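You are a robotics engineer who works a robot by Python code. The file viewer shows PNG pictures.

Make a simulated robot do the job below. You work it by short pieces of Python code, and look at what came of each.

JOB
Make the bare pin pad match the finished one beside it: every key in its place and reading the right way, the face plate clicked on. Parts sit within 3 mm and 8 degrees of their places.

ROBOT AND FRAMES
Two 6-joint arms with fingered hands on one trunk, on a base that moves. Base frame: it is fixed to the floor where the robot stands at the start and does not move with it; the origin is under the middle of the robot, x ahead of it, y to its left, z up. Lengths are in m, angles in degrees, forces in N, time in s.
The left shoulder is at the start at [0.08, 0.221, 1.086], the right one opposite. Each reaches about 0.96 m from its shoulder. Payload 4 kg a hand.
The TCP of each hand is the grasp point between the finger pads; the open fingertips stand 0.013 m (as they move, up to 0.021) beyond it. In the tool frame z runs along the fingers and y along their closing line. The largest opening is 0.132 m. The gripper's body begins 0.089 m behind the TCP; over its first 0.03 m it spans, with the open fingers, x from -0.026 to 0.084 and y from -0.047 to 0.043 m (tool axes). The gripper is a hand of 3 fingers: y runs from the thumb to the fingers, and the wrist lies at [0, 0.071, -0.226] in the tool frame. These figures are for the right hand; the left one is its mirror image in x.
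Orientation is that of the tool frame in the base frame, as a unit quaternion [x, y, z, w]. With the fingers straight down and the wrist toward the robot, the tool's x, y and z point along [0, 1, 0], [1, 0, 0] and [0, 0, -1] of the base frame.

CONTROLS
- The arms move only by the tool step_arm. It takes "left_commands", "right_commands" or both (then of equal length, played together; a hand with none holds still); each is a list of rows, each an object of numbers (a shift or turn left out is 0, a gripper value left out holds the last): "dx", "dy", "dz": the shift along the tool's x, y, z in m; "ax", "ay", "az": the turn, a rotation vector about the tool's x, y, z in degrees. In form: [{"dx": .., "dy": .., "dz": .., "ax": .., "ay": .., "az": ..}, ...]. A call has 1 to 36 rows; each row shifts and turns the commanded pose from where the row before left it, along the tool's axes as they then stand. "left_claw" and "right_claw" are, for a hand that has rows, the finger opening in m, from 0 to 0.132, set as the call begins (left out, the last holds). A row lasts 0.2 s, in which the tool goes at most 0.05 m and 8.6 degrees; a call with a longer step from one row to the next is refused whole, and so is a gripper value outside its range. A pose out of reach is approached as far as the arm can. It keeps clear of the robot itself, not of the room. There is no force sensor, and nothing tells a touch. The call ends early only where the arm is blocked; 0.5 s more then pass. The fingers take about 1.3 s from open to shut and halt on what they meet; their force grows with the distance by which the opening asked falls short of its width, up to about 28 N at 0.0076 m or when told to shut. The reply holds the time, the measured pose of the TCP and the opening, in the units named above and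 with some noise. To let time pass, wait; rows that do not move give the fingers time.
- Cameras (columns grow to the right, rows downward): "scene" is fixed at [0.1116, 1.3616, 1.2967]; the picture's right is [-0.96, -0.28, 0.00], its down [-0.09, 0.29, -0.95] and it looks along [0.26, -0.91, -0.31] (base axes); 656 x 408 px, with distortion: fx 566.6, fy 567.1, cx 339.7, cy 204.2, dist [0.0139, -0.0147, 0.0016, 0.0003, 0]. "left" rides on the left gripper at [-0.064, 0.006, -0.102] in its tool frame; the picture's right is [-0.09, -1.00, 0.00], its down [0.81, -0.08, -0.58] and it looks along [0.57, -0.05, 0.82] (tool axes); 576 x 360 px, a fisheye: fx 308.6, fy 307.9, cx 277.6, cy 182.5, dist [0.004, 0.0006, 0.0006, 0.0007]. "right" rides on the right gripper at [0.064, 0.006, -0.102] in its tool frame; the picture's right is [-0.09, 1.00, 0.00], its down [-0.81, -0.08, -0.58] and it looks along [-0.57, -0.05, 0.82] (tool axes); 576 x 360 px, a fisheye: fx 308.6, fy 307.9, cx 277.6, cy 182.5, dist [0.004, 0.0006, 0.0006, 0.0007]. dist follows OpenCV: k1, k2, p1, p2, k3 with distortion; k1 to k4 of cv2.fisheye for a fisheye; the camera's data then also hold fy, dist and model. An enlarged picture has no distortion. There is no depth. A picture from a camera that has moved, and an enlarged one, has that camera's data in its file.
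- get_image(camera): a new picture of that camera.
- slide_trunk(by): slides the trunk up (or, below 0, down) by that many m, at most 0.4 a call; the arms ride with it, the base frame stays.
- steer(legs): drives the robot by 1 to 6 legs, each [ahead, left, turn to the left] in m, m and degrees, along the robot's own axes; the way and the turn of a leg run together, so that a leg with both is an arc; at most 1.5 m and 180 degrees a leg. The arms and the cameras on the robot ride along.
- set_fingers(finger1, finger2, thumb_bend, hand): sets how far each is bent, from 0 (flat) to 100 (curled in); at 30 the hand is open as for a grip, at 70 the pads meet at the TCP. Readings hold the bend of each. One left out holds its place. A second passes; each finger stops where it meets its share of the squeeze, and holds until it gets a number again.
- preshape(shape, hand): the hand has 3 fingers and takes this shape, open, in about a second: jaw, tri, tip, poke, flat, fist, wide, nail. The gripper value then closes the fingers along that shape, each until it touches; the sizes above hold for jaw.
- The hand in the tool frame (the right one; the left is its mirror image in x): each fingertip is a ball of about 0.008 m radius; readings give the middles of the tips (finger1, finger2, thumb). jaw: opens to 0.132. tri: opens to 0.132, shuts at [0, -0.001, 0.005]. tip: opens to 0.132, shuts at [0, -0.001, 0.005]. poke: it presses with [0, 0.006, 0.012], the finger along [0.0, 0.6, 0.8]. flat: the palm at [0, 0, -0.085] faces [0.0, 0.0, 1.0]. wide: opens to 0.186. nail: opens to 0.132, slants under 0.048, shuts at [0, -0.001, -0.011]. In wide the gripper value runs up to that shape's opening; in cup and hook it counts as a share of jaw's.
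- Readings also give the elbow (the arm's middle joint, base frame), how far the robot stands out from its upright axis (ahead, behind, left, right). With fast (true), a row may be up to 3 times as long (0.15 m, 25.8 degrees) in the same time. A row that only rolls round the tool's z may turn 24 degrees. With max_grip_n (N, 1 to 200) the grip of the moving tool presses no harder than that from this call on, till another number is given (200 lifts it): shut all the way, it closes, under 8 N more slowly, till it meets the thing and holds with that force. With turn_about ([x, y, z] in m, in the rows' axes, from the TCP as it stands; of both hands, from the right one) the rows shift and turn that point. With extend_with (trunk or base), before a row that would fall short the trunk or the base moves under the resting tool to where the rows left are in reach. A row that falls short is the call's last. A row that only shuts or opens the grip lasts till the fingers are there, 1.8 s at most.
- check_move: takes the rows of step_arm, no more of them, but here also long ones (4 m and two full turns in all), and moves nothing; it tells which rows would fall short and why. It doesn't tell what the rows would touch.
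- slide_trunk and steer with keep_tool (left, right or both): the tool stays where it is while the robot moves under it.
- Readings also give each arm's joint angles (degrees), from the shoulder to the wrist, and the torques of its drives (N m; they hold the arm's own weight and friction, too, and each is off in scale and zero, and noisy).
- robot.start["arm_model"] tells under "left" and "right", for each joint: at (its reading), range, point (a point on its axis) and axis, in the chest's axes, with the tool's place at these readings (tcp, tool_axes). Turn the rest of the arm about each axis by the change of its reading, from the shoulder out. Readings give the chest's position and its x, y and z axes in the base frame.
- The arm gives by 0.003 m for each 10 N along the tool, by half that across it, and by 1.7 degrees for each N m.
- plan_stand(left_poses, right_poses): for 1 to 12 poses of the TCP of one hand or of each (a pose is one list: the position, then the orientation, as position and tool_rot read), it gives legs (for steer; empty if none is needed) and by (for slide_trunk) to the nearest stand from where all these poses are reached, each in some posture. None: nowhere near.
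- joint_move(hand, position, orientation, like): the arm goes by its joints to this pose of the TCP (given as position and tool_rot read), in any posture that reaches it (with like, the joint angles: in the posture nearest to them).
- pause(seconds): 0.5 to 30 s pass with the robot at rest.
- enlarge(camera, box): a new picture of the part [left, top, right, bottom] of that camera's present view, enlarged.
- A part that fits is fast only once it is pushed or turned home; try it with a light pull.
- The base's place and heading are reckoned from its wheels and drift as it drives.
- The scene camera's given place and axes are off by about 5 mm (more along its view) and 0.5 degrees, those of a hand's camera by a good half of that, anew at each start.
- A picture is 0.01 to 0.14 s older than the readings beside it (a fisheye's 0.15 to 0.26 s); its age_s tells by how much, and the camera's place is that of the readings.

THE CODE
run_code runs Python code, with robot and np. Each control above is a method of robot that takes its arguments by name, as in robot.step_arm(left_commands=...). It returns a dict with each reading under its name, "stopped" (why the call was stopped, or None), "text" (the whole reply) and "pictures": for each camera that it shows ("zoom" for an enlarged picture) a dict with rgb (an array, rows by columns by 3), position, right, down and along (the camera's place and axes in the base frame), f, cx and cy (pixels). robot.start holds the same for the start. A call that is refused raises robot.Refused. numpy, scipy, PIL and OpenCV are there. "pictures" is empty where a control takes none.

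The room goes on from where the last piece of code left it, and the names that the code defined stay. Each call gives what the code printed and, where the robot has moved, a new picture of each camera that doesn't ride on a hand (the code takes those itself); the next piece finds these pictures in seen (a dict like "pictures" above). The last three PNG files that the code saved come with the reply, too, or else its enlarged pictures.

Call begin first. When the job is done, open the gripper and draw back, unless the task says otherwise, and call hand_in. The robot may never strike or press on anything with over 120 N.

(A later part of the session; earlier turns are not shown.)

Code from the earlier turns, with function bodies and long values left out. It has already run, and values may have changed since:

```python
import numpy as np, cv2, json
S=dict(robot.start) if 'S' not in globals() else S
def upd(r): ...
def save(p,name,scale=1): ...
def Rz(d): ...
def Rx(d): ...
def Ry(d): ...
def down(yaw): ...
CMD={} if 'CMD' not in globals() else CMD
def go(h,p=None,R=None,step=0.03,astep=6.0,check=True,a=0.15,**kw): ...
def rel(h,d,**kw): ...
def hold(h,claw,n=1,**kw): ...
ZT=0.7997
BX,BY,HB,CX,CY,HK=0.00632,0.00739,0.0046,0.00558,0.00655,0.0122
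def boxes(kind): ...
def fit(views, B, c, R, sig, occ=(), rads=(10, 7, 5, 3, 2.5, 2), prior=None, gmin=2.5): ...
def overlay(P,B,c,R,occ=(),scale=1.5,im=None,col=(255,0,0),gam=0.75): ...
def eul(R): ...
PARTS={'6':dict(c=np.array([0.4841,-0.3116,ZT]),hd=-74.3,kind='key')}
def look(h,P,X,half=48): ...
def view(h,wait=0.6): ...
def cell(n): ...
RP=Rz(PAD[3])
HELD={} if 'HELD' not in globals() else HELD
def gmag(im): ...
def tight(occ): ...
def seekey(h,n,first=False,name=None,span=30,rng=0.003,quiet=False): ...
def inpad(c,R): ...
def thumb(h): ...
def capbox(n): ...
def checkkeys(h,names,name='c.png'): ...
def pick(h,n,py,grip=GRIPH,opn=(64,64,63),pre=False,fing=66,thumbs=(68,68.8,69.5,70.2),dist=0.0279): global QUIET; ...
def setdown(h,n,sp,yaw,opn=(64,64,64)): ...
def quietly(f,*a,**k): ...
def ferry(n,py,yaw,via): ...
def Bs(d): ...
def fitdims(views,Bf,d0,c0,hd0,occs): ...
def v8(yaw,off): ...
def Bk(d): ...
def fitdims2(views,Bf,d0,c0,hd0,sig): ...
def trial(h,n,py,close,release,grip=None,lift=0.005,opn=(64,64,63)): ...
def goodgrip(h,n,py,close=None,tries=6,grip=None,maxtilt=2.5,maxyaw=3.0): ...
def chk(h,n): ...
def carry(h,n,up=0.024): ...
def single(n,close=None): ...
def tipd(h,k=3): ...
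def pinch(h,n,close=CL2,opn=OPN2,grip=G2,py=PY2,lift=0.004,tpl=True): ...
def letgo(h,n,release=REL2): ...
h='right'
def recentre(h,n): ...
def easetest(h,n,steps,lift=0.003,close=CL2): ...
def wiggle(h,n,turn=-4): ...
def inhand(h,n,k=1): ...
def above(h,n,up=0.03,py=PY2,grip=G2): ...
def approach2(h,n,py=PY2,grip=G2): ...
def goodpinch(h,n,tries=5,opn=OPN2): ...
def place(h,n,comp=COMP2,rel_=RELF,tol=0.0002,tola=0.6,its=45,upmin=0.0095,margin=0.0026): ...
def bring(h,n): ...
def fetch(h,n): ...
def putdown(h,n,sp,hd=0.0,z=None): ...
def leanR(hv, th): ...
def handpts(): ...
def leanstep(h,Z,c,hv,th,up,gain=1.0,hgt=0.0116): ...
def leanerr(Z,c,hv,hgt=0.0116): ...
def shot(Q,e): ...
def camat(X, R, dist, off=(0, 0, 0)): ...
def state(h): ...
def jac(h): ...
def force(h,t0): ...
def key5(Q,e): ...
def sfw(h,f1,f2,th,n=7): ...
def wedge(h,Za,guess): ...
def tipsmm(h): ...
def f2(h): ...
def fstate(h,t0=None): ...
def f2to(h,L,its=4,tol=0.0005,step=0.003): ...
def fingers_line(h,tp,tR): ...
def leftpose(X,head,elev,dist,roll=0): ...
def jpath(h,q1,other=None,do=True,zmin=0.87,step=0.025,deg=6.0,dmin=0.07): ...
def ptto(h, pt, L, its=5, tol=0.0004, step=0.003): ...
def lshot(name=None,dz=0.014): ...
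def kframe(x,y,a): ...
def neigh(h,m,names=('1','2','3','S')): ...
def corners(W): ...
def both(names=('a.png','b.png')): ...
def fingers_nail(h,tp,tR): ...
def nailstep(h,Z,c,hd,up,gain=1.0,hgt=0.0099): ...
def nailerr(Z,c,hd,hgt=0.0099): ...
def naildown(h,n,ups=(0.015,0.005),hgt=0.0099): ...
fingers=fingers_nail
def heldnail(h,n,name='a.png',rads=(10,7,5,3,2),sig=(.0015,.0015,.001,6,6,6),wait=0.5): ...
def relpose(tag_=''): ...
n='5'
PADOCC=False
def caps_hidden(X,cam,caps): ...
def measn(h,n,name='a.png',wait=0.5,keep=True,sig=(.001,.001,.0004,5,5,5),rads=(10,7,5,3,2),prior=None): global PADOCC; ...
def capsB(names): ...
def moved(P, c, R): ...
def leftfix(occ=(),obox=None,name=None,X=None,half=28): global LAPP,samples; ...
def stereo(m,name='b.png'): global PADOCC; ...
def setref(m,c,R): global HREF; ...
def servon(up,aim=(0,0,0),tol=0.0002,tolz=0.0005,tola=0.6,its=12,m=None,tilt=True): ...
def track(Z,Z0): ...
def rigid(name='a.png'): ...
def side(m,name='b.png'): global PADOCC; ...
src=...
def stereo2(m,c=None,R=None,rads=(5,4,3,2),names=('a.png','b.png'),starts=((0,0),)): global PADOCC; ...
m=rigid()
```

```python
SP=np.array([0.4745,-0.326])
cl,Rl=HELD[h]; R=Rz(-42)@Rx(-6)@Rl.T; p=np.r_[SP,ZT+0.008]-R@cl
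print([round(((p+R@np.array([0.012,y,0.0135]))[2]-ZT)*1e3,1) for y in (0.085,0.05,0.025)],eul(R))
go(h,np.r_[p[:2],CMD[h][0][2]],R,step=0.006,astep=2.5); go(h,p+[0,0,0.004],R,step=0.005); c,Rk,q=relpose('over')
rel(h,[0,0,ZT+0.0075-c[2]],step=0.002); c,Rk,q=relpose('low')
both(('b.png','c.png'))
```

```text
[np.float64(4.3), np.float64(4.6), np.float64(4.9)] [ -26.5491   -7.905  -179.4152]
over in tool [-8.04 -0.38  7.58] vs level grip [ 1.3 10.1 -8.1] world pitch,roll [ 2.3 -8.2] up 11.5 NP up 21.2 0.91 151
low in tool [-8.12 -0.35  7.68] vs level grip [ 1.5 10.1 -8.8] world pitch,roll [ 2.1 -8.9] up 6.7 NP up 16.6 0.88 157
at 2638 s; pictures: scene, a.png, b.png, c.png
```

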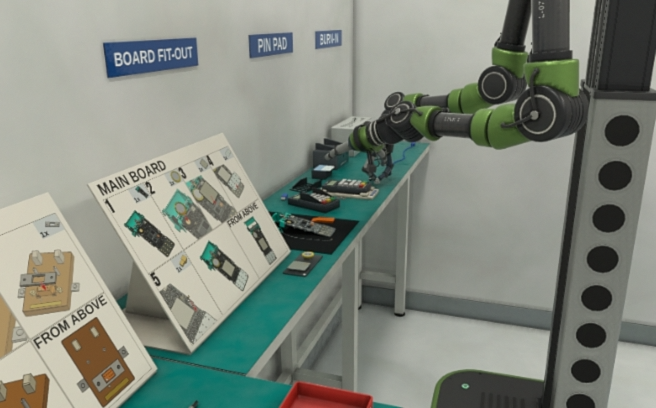

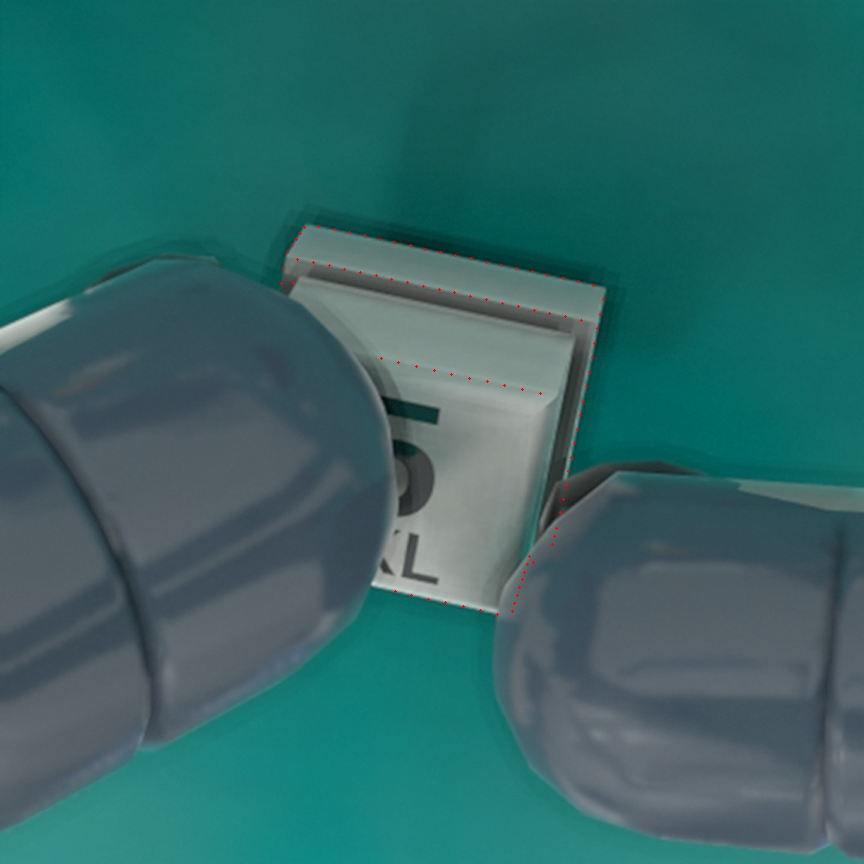

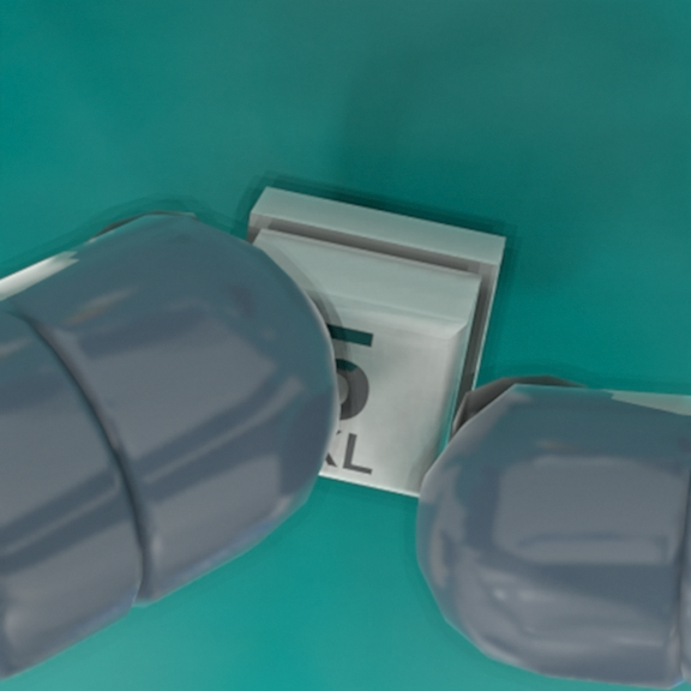

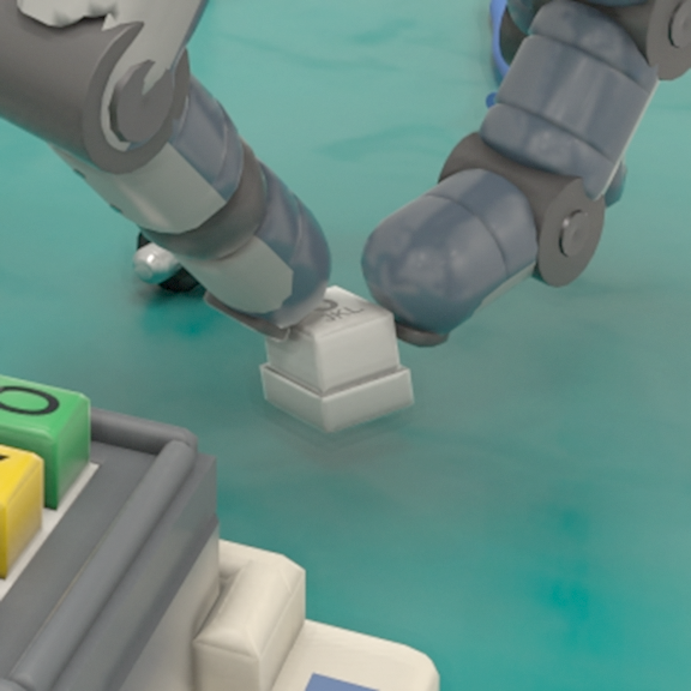

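```python
rel(h,[0,0,-0.0012],step=0.002)
hold(h,0.0,max_grip_n=5); print(tipsmm(h),S['right_bend'],S['right_finger_gap'])
for i in range(4):
    upd(robot.pause(seconds=1)); print(tipsmm(h),S['right_bend'],S['right_finger_gap'])
both(('b.png','c.png')); c,Rk,q=relpose('f1 back')
```

```text
[[11.8, 60.9, 5.1], [-11.7, 10.0, -10.5], [0.3, -9.9, -12.2]] [38.0, 73.0, 57.0] 0.0289
[[11.1, 44.3, 4.5], [-11.8, 9.9, -11.1], [0.3, -9.9, -12.2]] [48.0, 73.0, 57.0] 0.0206
[[11.3, 28.9, -11.5], [-11.8, 9.9, -11.1], [0.3, -9.9, -12.2]] [62.0, 73.0, 57.0] 0.0133
[[11.1, 14.8, -11.0], [-11.8, 9.9, -11.1], [0.3, -9.9, -12.2]] [71.0, 73.0, 57.0] 0.0064
[[12.1, 5.8, -12.2], [-11.7, 10.4, -10.4], [-1.0, -9.4, -12.2]] [76.0, 73.0, 58.0] 0.0013
f1 back in tool [-7.93 -0.67  7.83] vs level grip [ 2.4 10.8  0. ] world pitch,roll [ 2.9 -0.2] up 4.8 NP up 14.8 0.96 47
at 2645 s; pictures: scene, b.png, c.png, a.png
```

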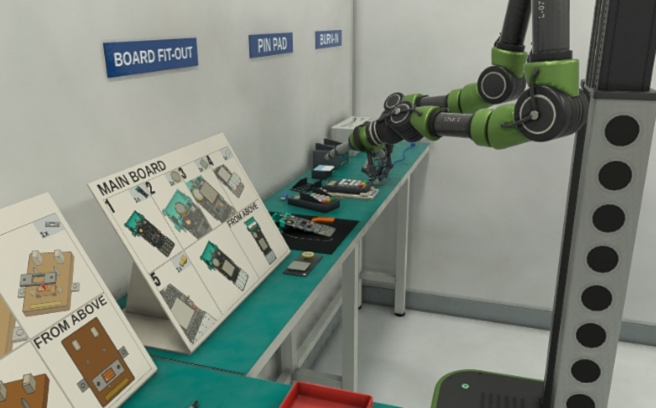

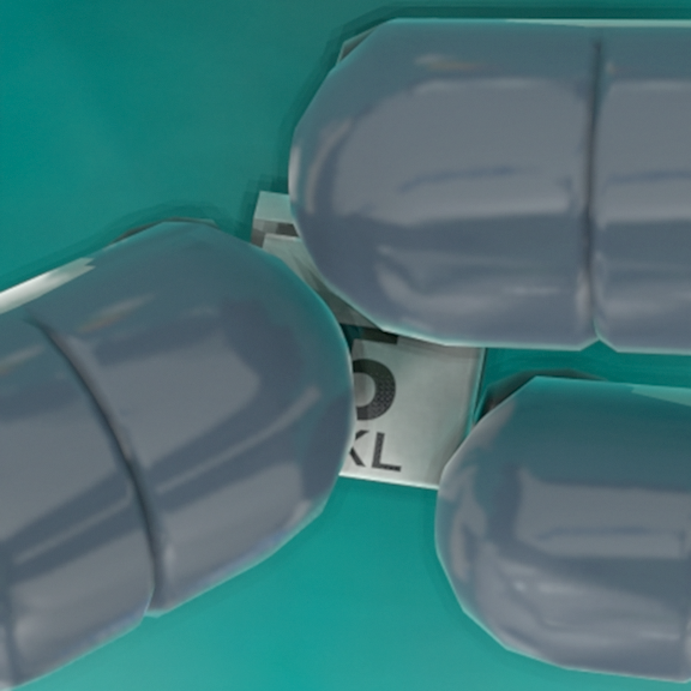

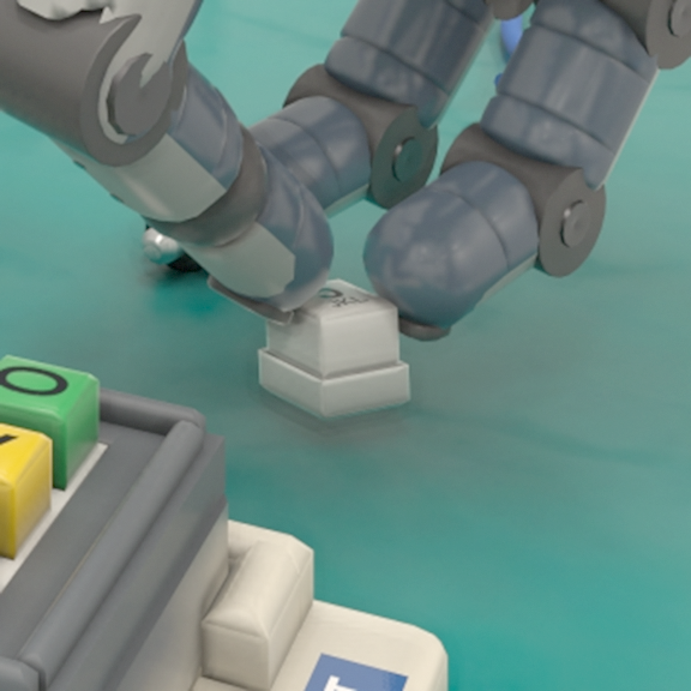

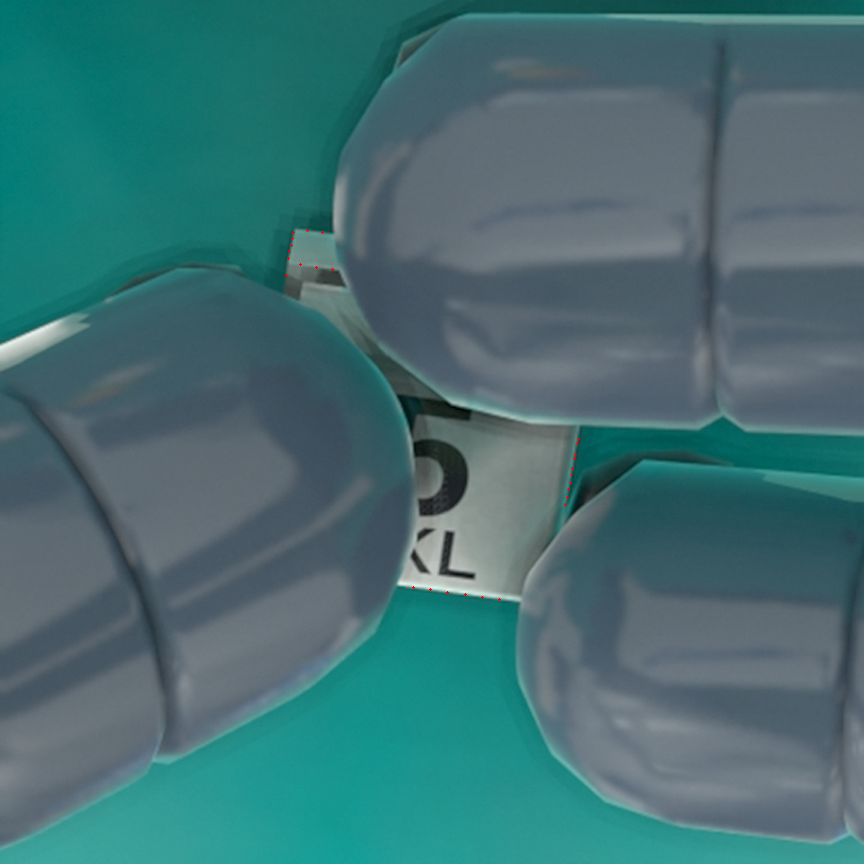

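```python
rel(h,[0,0,-0.0035],step=0.001); c,Rk,q=relpose('dn')
hold(h,0.0115,max_grip_n=5); print(tipsmm(h),S['right_bend'],S['right_finger_gap'])
upd(robot.pause(seconds=1)); print(tipsmm(h),S['right_bend'],S['right_finger_gap'])
both(('b.png','c.png'))
PARTS[n]['c']=np.r_[c[:2],ZT]; PARTS[n]['hd']=eul(Rk)[0]
Z,c,loc,q=seekey(h,n,False,'a.png')
```

```text
dn in tool [-8.02 -0.14  7.6 ] vs level grip [-0.2 11.  -3.4] world pitch,roll [ 3.1 -3.2] up 1.3 NP up 11.0 0.77 30
[[12.1, 13.1, -11.1], [-11.5, 12.9, -9.8], [-0.2, -15.1, -11.9]] [72.0, 72.0, 53.0] 0.0115
[[12.4, 12.8, -11.1], [-11.5, 12.9, -9.8], [-0.2, -15.1, -11.9]] [72.0, 72.0, 53.0] 0.0122
  5 at [ 0.4742 -0.3248  0.8007] hd -40.0 in tool [-8.76 -0.01  9.27] rel yaw -76.5 inl 0.69 217
at 2651 s; pictures: scene, b.png, c.png, a.png
```

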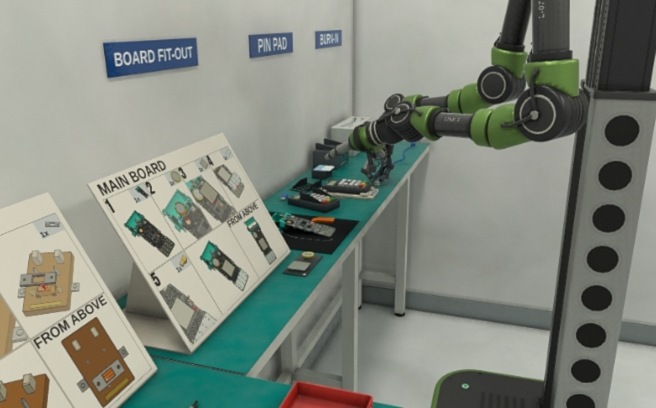

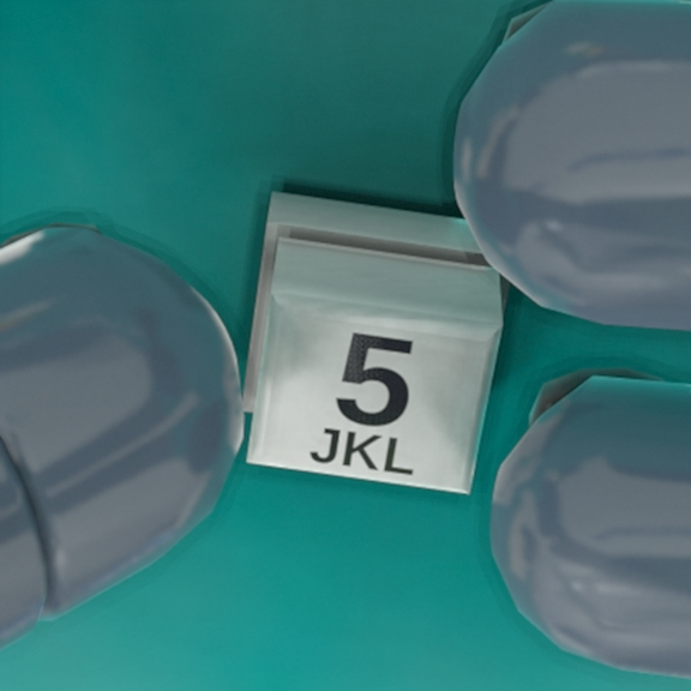

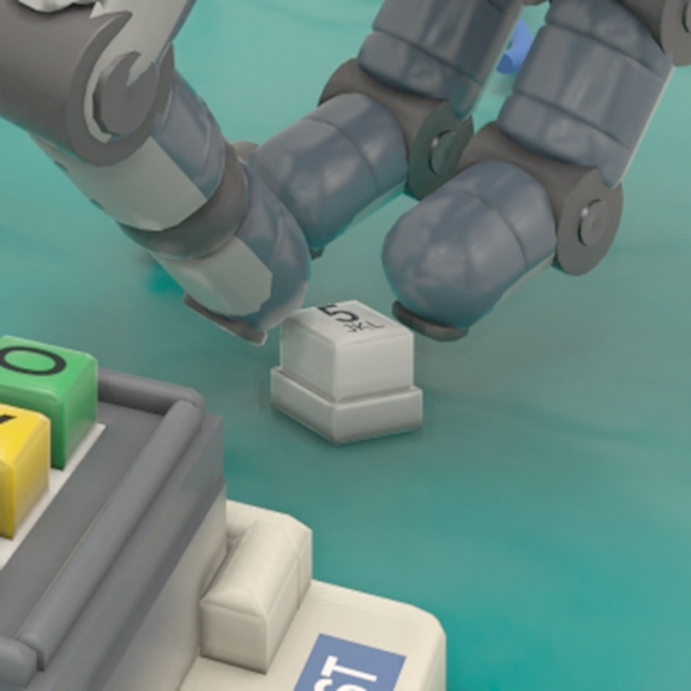

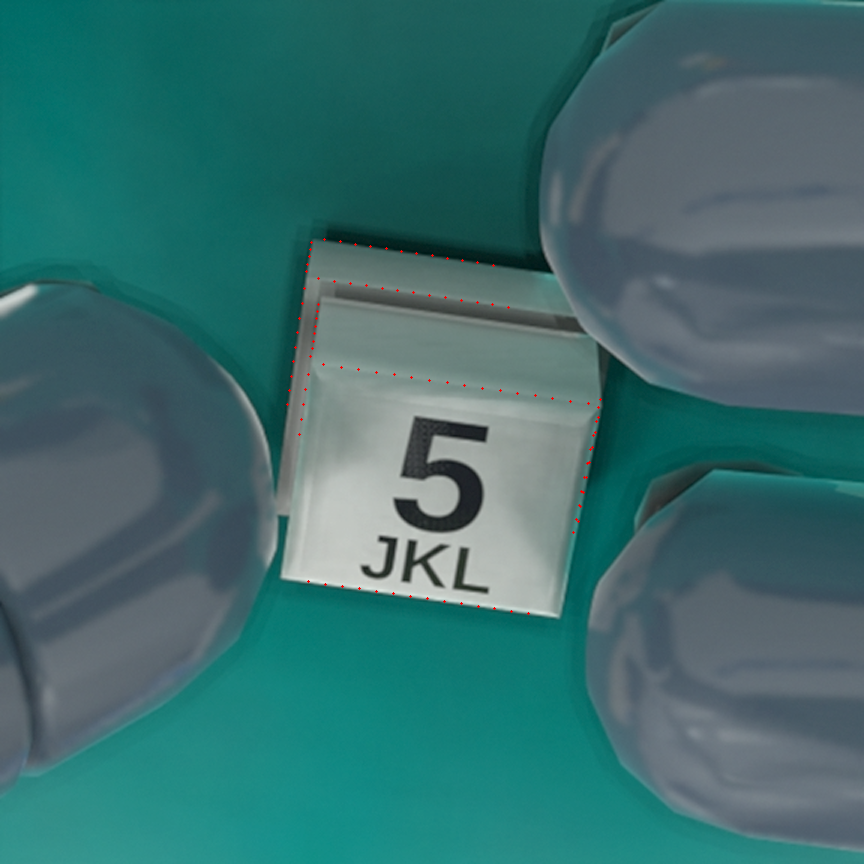

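```python
RN=down(-75)@Rx(-4)
Z,c=naildown(h,n,ups=(0.002,),hgt=0.0113); l1=(HELD[h][0].copy(),HELD[h][1].copy()); print(l1[0]*1e3)
both(('b.png','c.png'))
```

```text
off [0.37 0.08 0.21] looks 5 0.91 174
[-6.745  -2.4444  9.4739]
at 2659 s; pictures: scene, a.png, b.png, c.png
```

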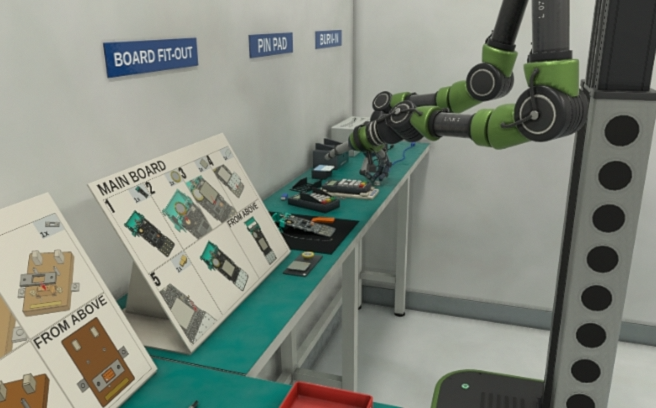

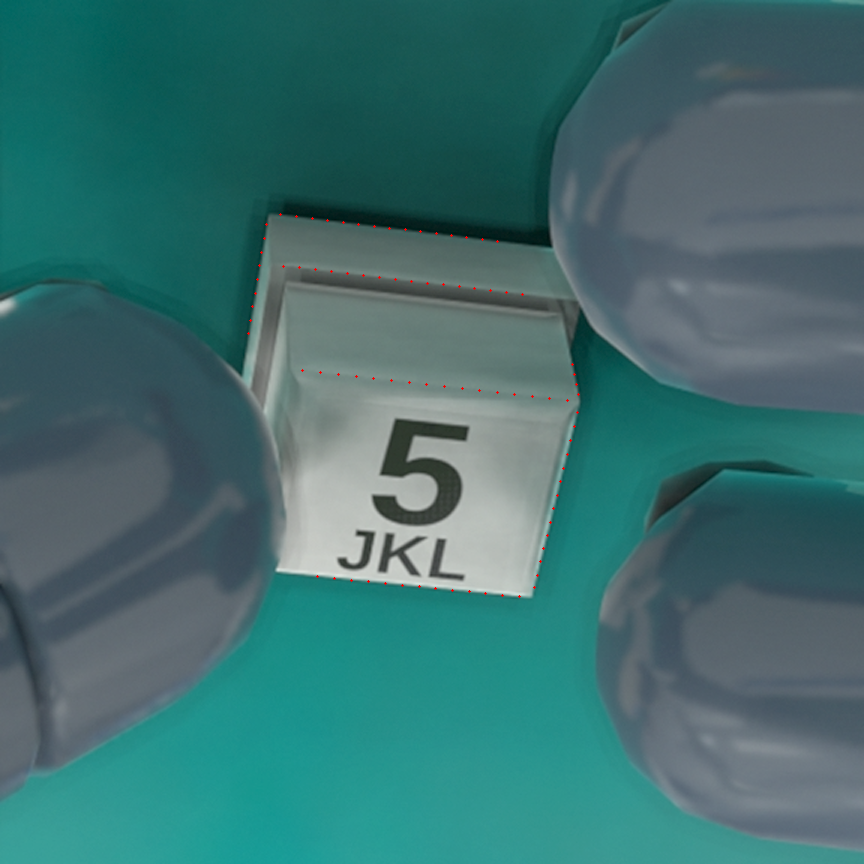

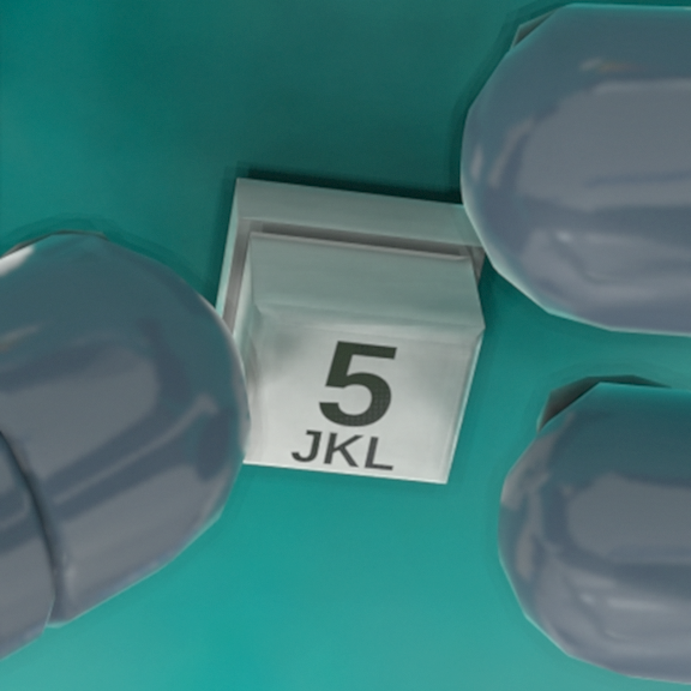

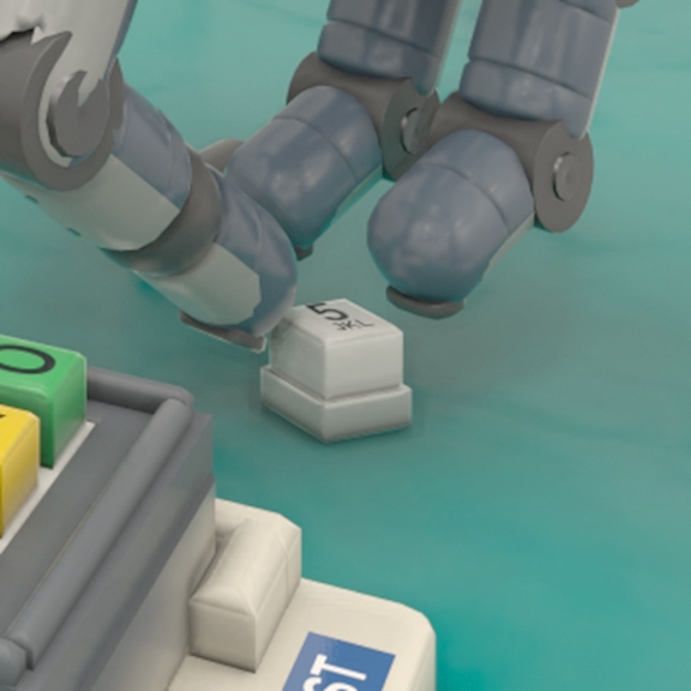

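```python
hold(h,0.002,max_grip_n=5); print(tipsmm(h),S['right_bend'],S['right_finger_gap'])
upd(robot.pause(seconds=1)); print(tipsmm(h),S['right_bend'],S['right_finger_gap'])
both(('b.png','c.png')); c,Rk,q=relpose('shut')
```

```text
[[11.9, 3.6, -11.4], [-12.7, 5.3, -11.5], [0.3, -6.1, -13.4]] [76.0, 76.0, 60.0] 0.0
[[11.9, 3.6, -11.4], [-11.6, 4.3, -11.5], [0.3, -6.1, -13.4]] [76.0, 76.0, 61.0] 0.0
shut in tool [-6.94 -1.76  9.46] vs level grip [-0.5  1.5  8. ] world pitch,roll [-0.1  1.4] up -0.1 NP up 11.4 0.17 6
at 2663 s; pictures: scene, b.png, c.png, a.png
```

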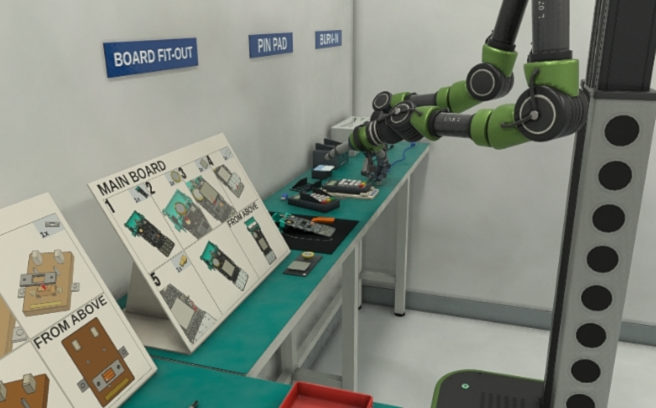

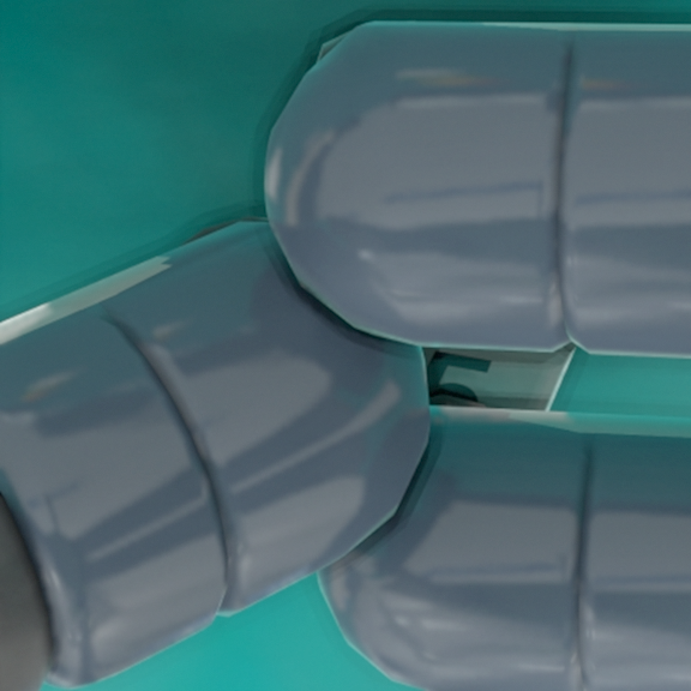

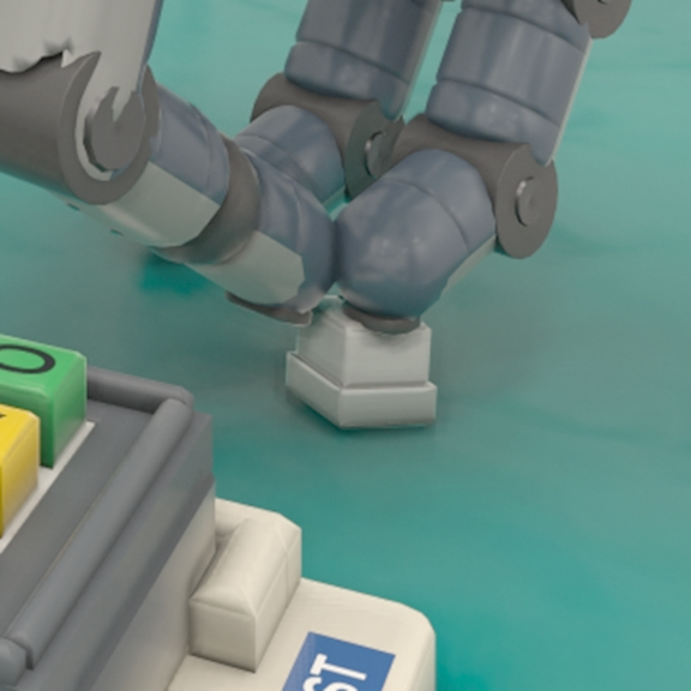

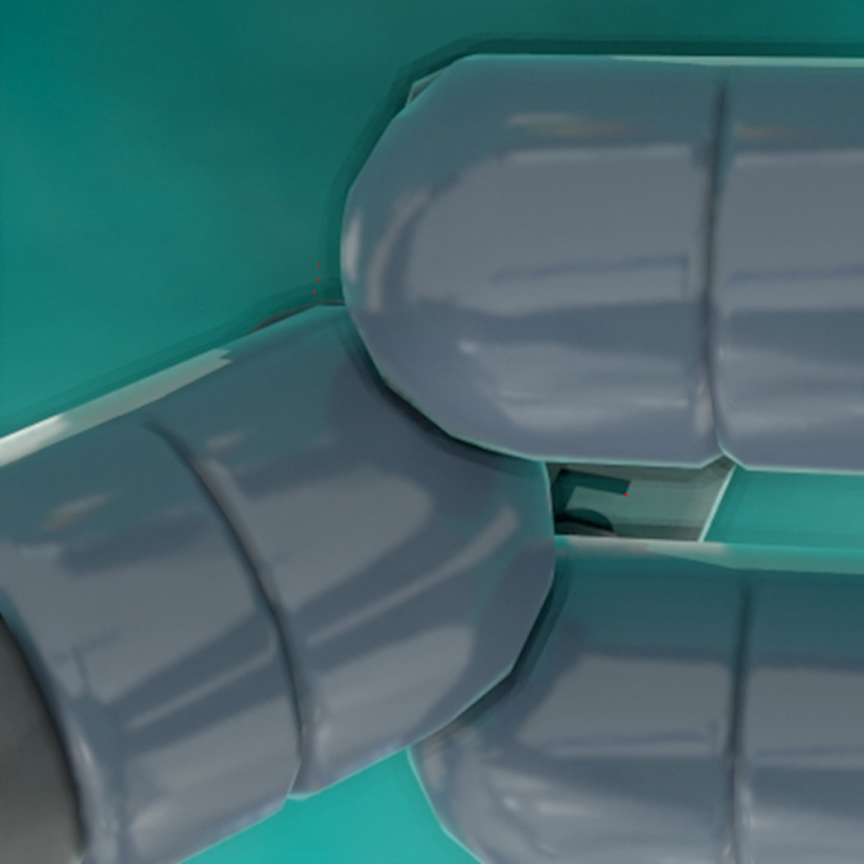

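```python
hold(h,0.0115,max_grip_n=5); upd(robot.pause(seconds=1)); rel(h,[0,0,0.003],step=0.002)
RN=down(-75)@Rx(0.5)
Z,c=naildown(h,n,ups=(0.004,0.0015),hgt=0.0103); l1=(HELD[h][0].copy(),HELD[h][1].copy()); print(l1[0]*1e3,PARTS[n])
both(('b.png','c.png'))
```

```text
off [-0.21 -0.21 -0.12] looks 8 0.84 182
[-6.0983 -1.6941  8.1784] {'c': array([ 0.4719, -0.3295,  0.8012]), 'hd': np.float64(-47.15287122094126), 'kind': 'key'}
at 2678 s; pictures: scene, a.png, b.png, c.png
```

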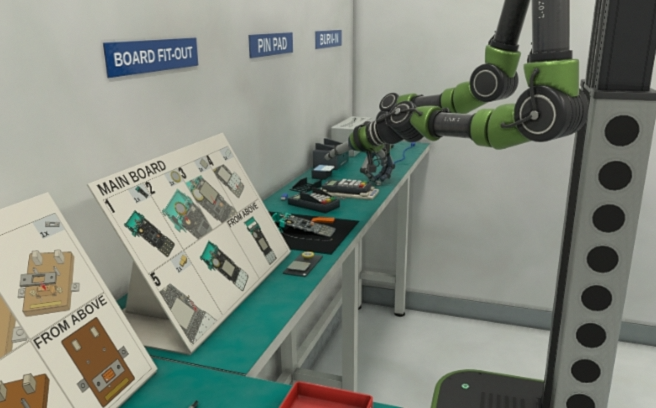

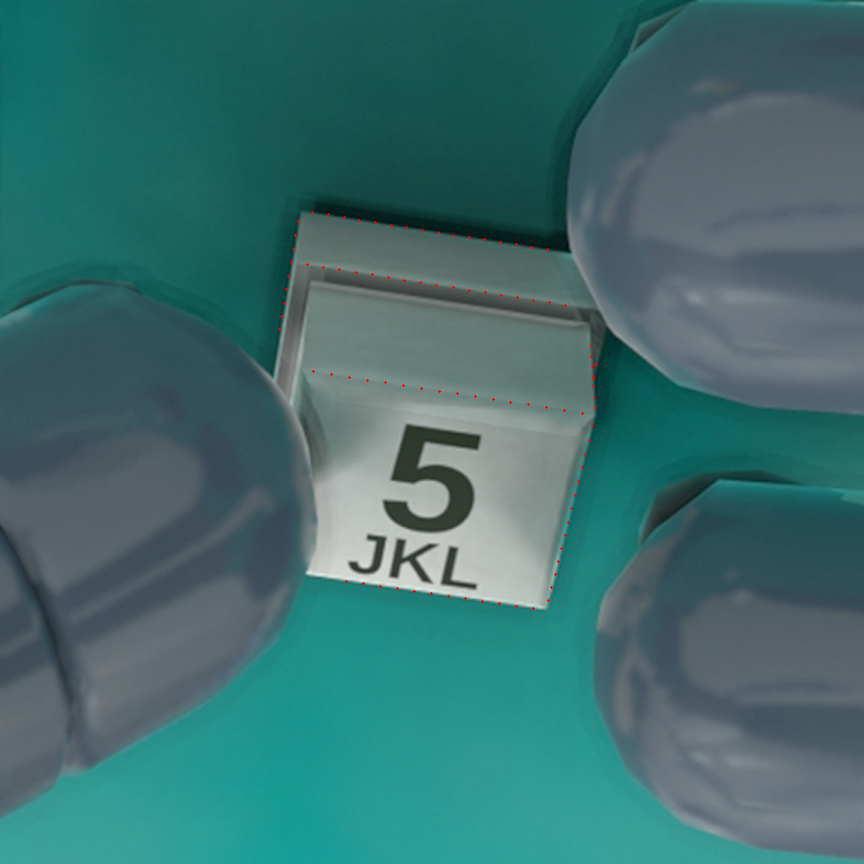

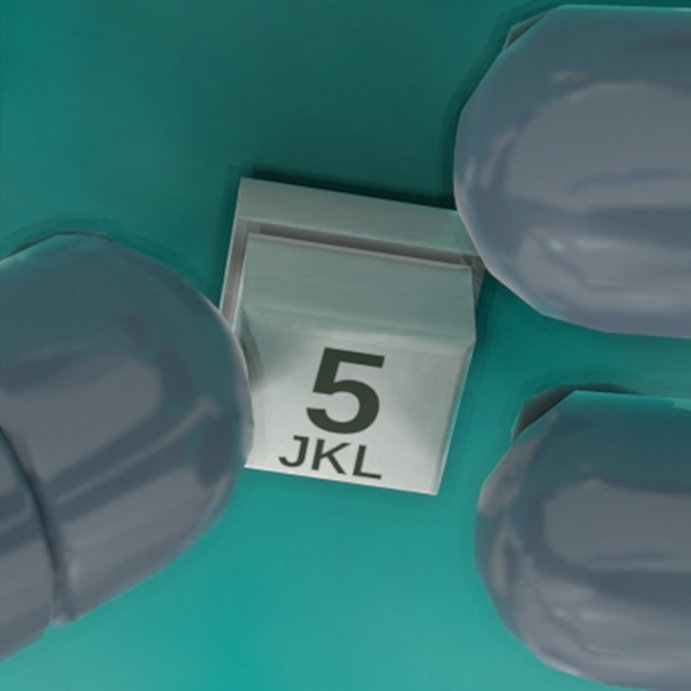

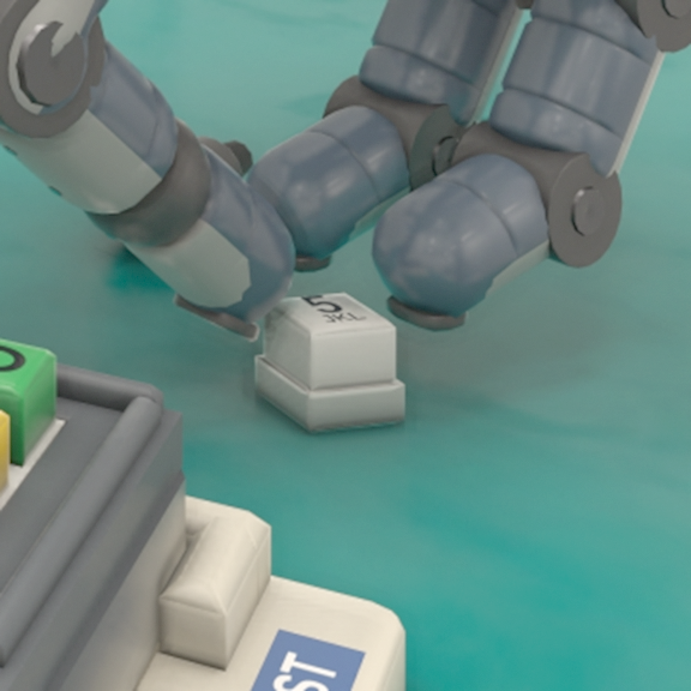

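```python
hold(h,0.002,max_grip_n=5); print(tipsmm(h),S['right_bend'],S['right_finger_gap'])
upd(robot.pause(seconds=1)); print(tipsmm(h),S['right_bend'],S['right_finger_gap'])
both(('b.png','c.png')); c,Rk,q=relpose('shut')
```

```text
[[11.9, 6.8, -11.3], [-12.2, 10.2, -9.9], [-0.1, -11.0, -12.1]] [75.0, 73.0, 57.0] 0.0027
[[12.2, 6.6, -12.5], [-12.2, 10.2, -9.9], [-0.1, -11.0, -12.1]] [75.0, 73.0, 57.0] 0.0022
shut in tool [-6.24 -1.7   8.49] vs level grip [1.1 0.7 2.1] world pitch,roll [ 0.4 -0.2] up -0.3 NP up 10.2 0.89 62
at 2682 s; pictures: scene, b.png, c.png, a.png
```

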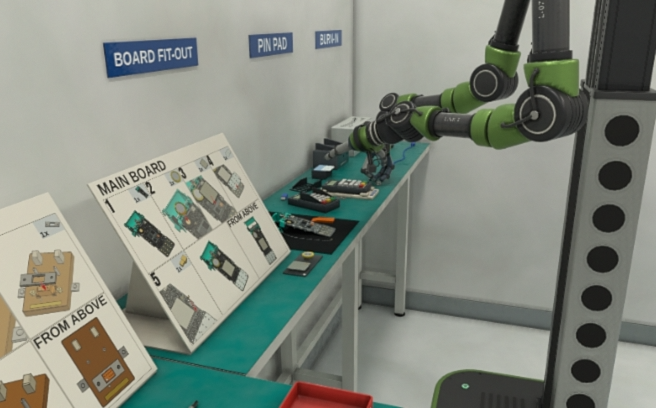

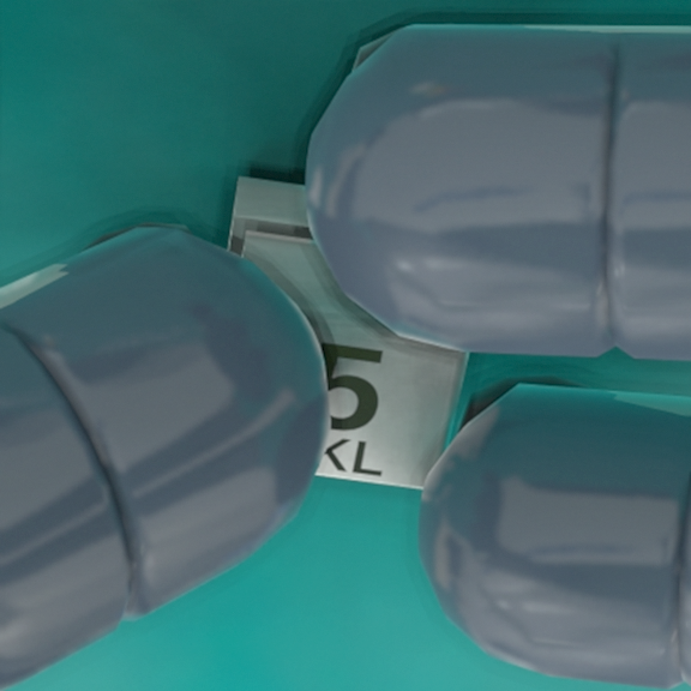

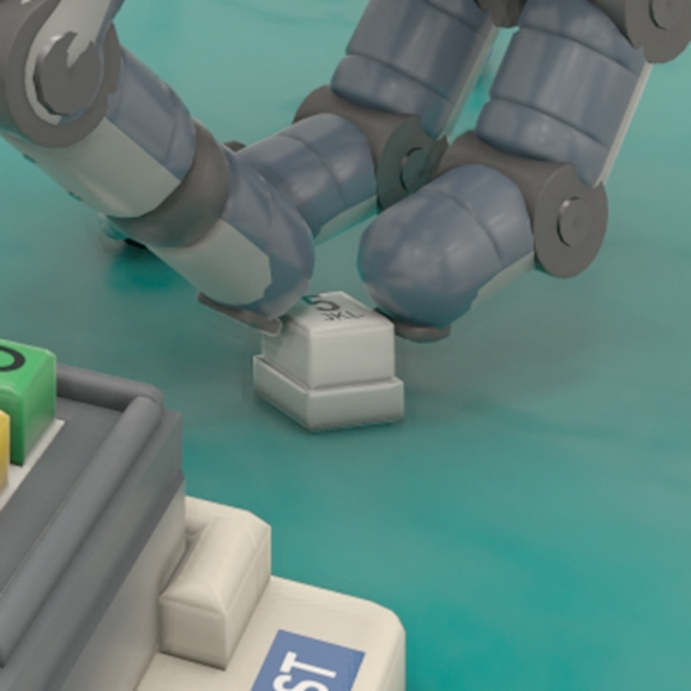

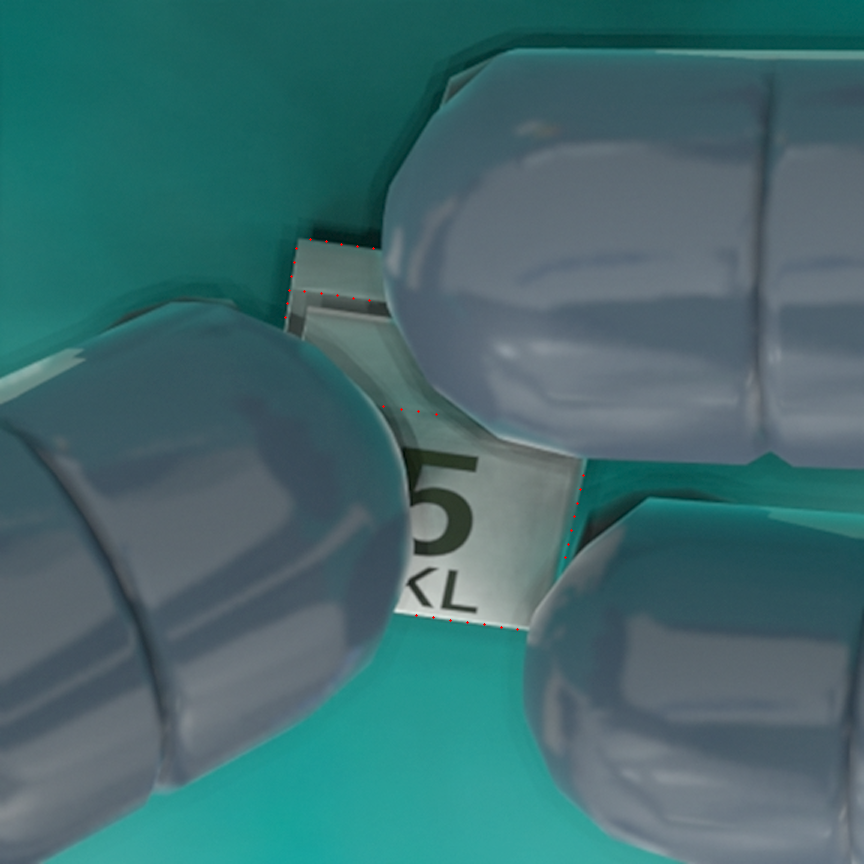

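```python
HREF=(HELD[h][0].copy(),HELD[h][1].copy())
def crop():
    P=view(h,0.5); return look(h,P,P['tp']+P['tR']@(np.array([-0.0062,-0.0017,0.0035])),48)
Z0=crop()
def track(Z,Z0):
    out=[]
    for (u0,v0,u1,v1) in ((272,295,322,412),(190,150,250,215)):
        f=lambda P: gmag(np.asarray(P['rgb']))
        a=f(Z0)[v0:v1,u0:u1]; b=f(Z)[v0-20:v1+20,u0-20:u1+20]; r=cv2.matchTemplate(b,a,cv2.TM_CCOEFF_NORMED); _,mx,_,(x,y)=cv2.minMaxLoc(r); out.append((x-20,y-20,round(mx,2)))
    return out
for dz,st in ((0.002,0.001),(0.004,0.001),(0.008,0.002)):
    rel(h,[0,0,dz],step=st); c,Rk,q=relpose('up'); Z=crop(); print(track(Z,Z0))
upd(robot.pause(seconds=5)); Z=crop(); print(track(Z,Z0),tipsmm(h))
both(('b.png','c.png'))
```

```text
up in tool [-5.89 -1.37  7.98] vs level grip [2.9 0.1 0.7] world pitch,roll [-0.1 -1.5] up 2.4 NP up 12.3 0.79 76
[(0, 0, 1.0), (0, 0, 0.98)]
up in tool [-6.5  -1.44  7.27] vs level grip [-1.5  2.7 -2.3] world pitch,roll [ 2.4 -4.6] up 6.4 NP up 15.7 0.73 73
[(-20, 3, 0.56), (5, 4, 0.66)]
up in tool [-6.24 -1.01  7.31] vs level grip [ 1.9  3.8 -2.3] world pitch,roll [ 3.5 -4.6] up 15.1 NP up 24.4 0.85 79
[(-7, -1, 0.84), (6, 2, 0.7)]
[(2, 0, 0.96), (-3, 3, 0.89)] [[12.2, 6.6, -12.5], [-12.5, 10.1, -10.7], [-0.5, -10.2, -11.9]]
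at 2695 s; pictures: scene, a.png, b.png, c.png
```

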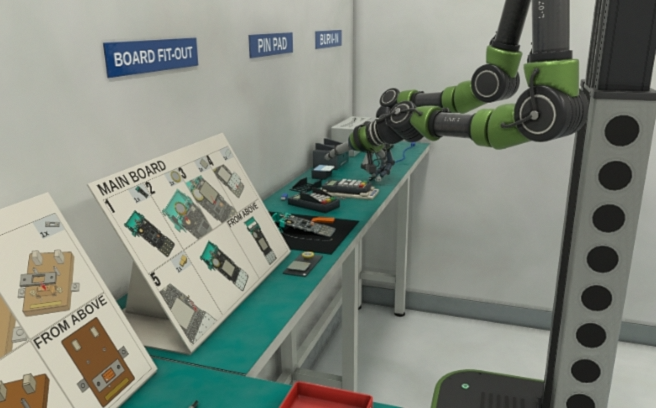

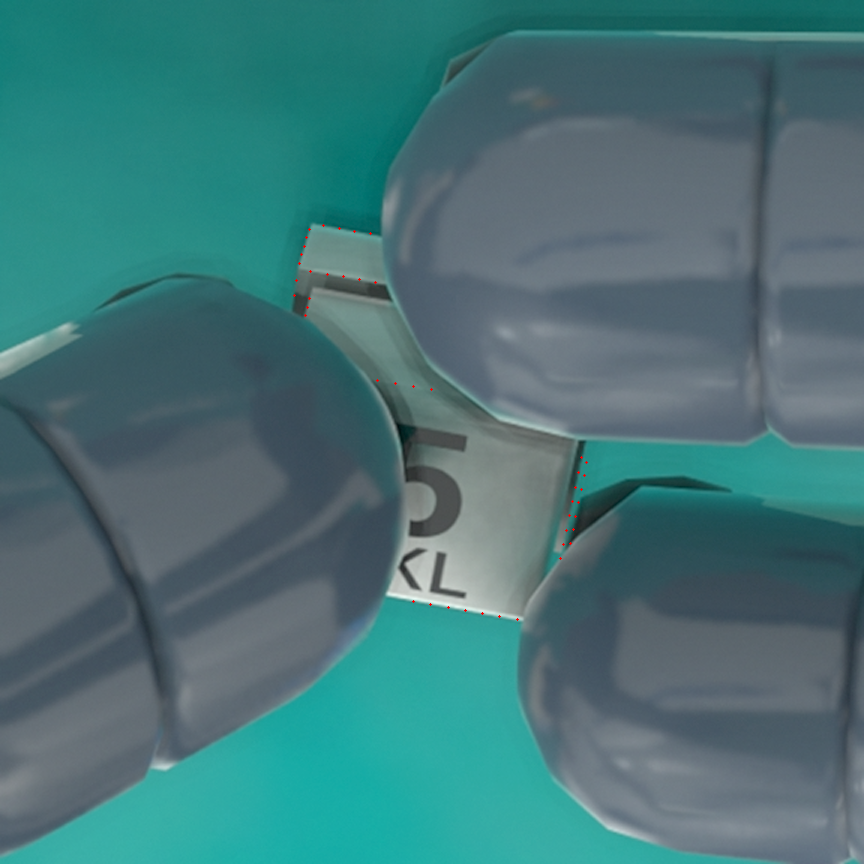

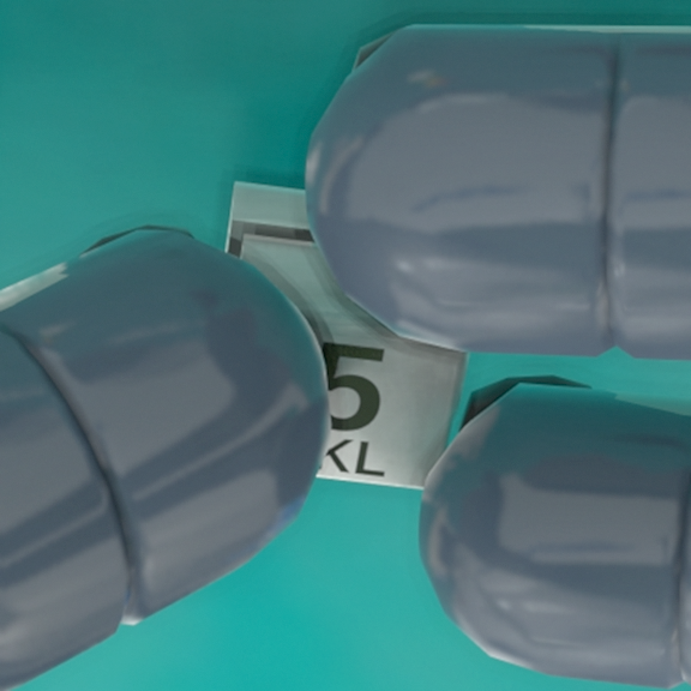

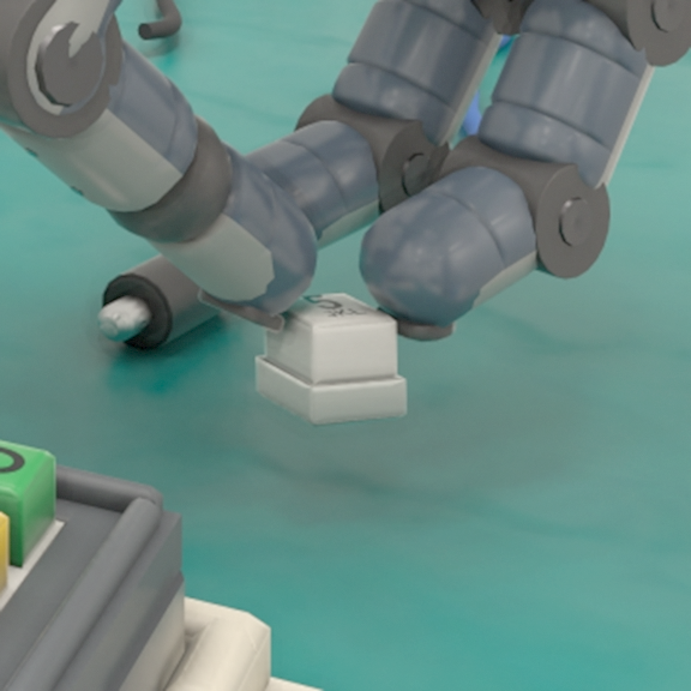

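```python
for i in range(10):
    Z=crop(); print(track(Z,Z0),tipsmm(h),S['right_finger_gap'])
```

```text
[(2, 0, 0.96), (-3, 3, 0.89)] [[12.2, 6.6, -12.5], [-12.5, 10.1, -10.7], [-0.5, -10.2, -11.9]] 0.0024
[(2, 0, 0.96), (-3, 3, 0.89)] [[12.2, 6.6, -12.5], [-12.5, 10.1, -10.7], [-0.5, -10.2, -11.9]] 0.0024
[(2, 0, 0.96), (-3, 3, 0.89)] [[12.2, 6.6, -12.5], [-11.9, 8.7, -11.4], [-0.3, -11.6, -11.2]] 0.0021
[(-17, 2, 0.23), (15, 8, 0.43)] [[12.2, 6.6, -12.5], [-11.9, 8.7, -11.4], [-0.3, -11.6, -11.2]] 0.0012
[(-20, -6, 0.55), (4, 4, 0.45)] [[12.2, 6.6, -12.5], [-11.9, 8.7, -11.4], [-0.3, -11.6, -11.2]] 0.0011
[(-20, -6, 0.55), (4, 4, 0.44)] [[12.2, 6.6, -12.5], [-11.9, 8.7, -11.4], [-0.3, -11.6, -11.2]] 0.0011
[(-18, -5, 0.64), (4, 5, 0.46)] [[12.2, 6.6, -12.5], [-11.8, 10.0, -9.8], [-0.3, -11.4, -12.1]] 0.0017
[(0, -3, 0.8), (5, 6, 0.52)] [[12.2, 6.6, -12.5], [-11.8, 10.0, -9.8], [-0.1, -9.6, -12.4]] 0.0018
[(0, -3, 0.8), (5, 7, 0.52)] [[12.2, 6.6, -12.5], [-11.8, 10.0, -9.8], [-0.1, -9.6, -12.4]] 0.0018
[(0, -3, 0.8), (5, 7, 0.52)] [[12.2, 6.6, -12.5], [-11.8, 10.0, -9.8], [-0.1, -9.6, -12.4]] 0.0018
at 2700 s; pictures: scene, 7128_zoom.png, 7131_zoom.png, 7134_zoom.png
```

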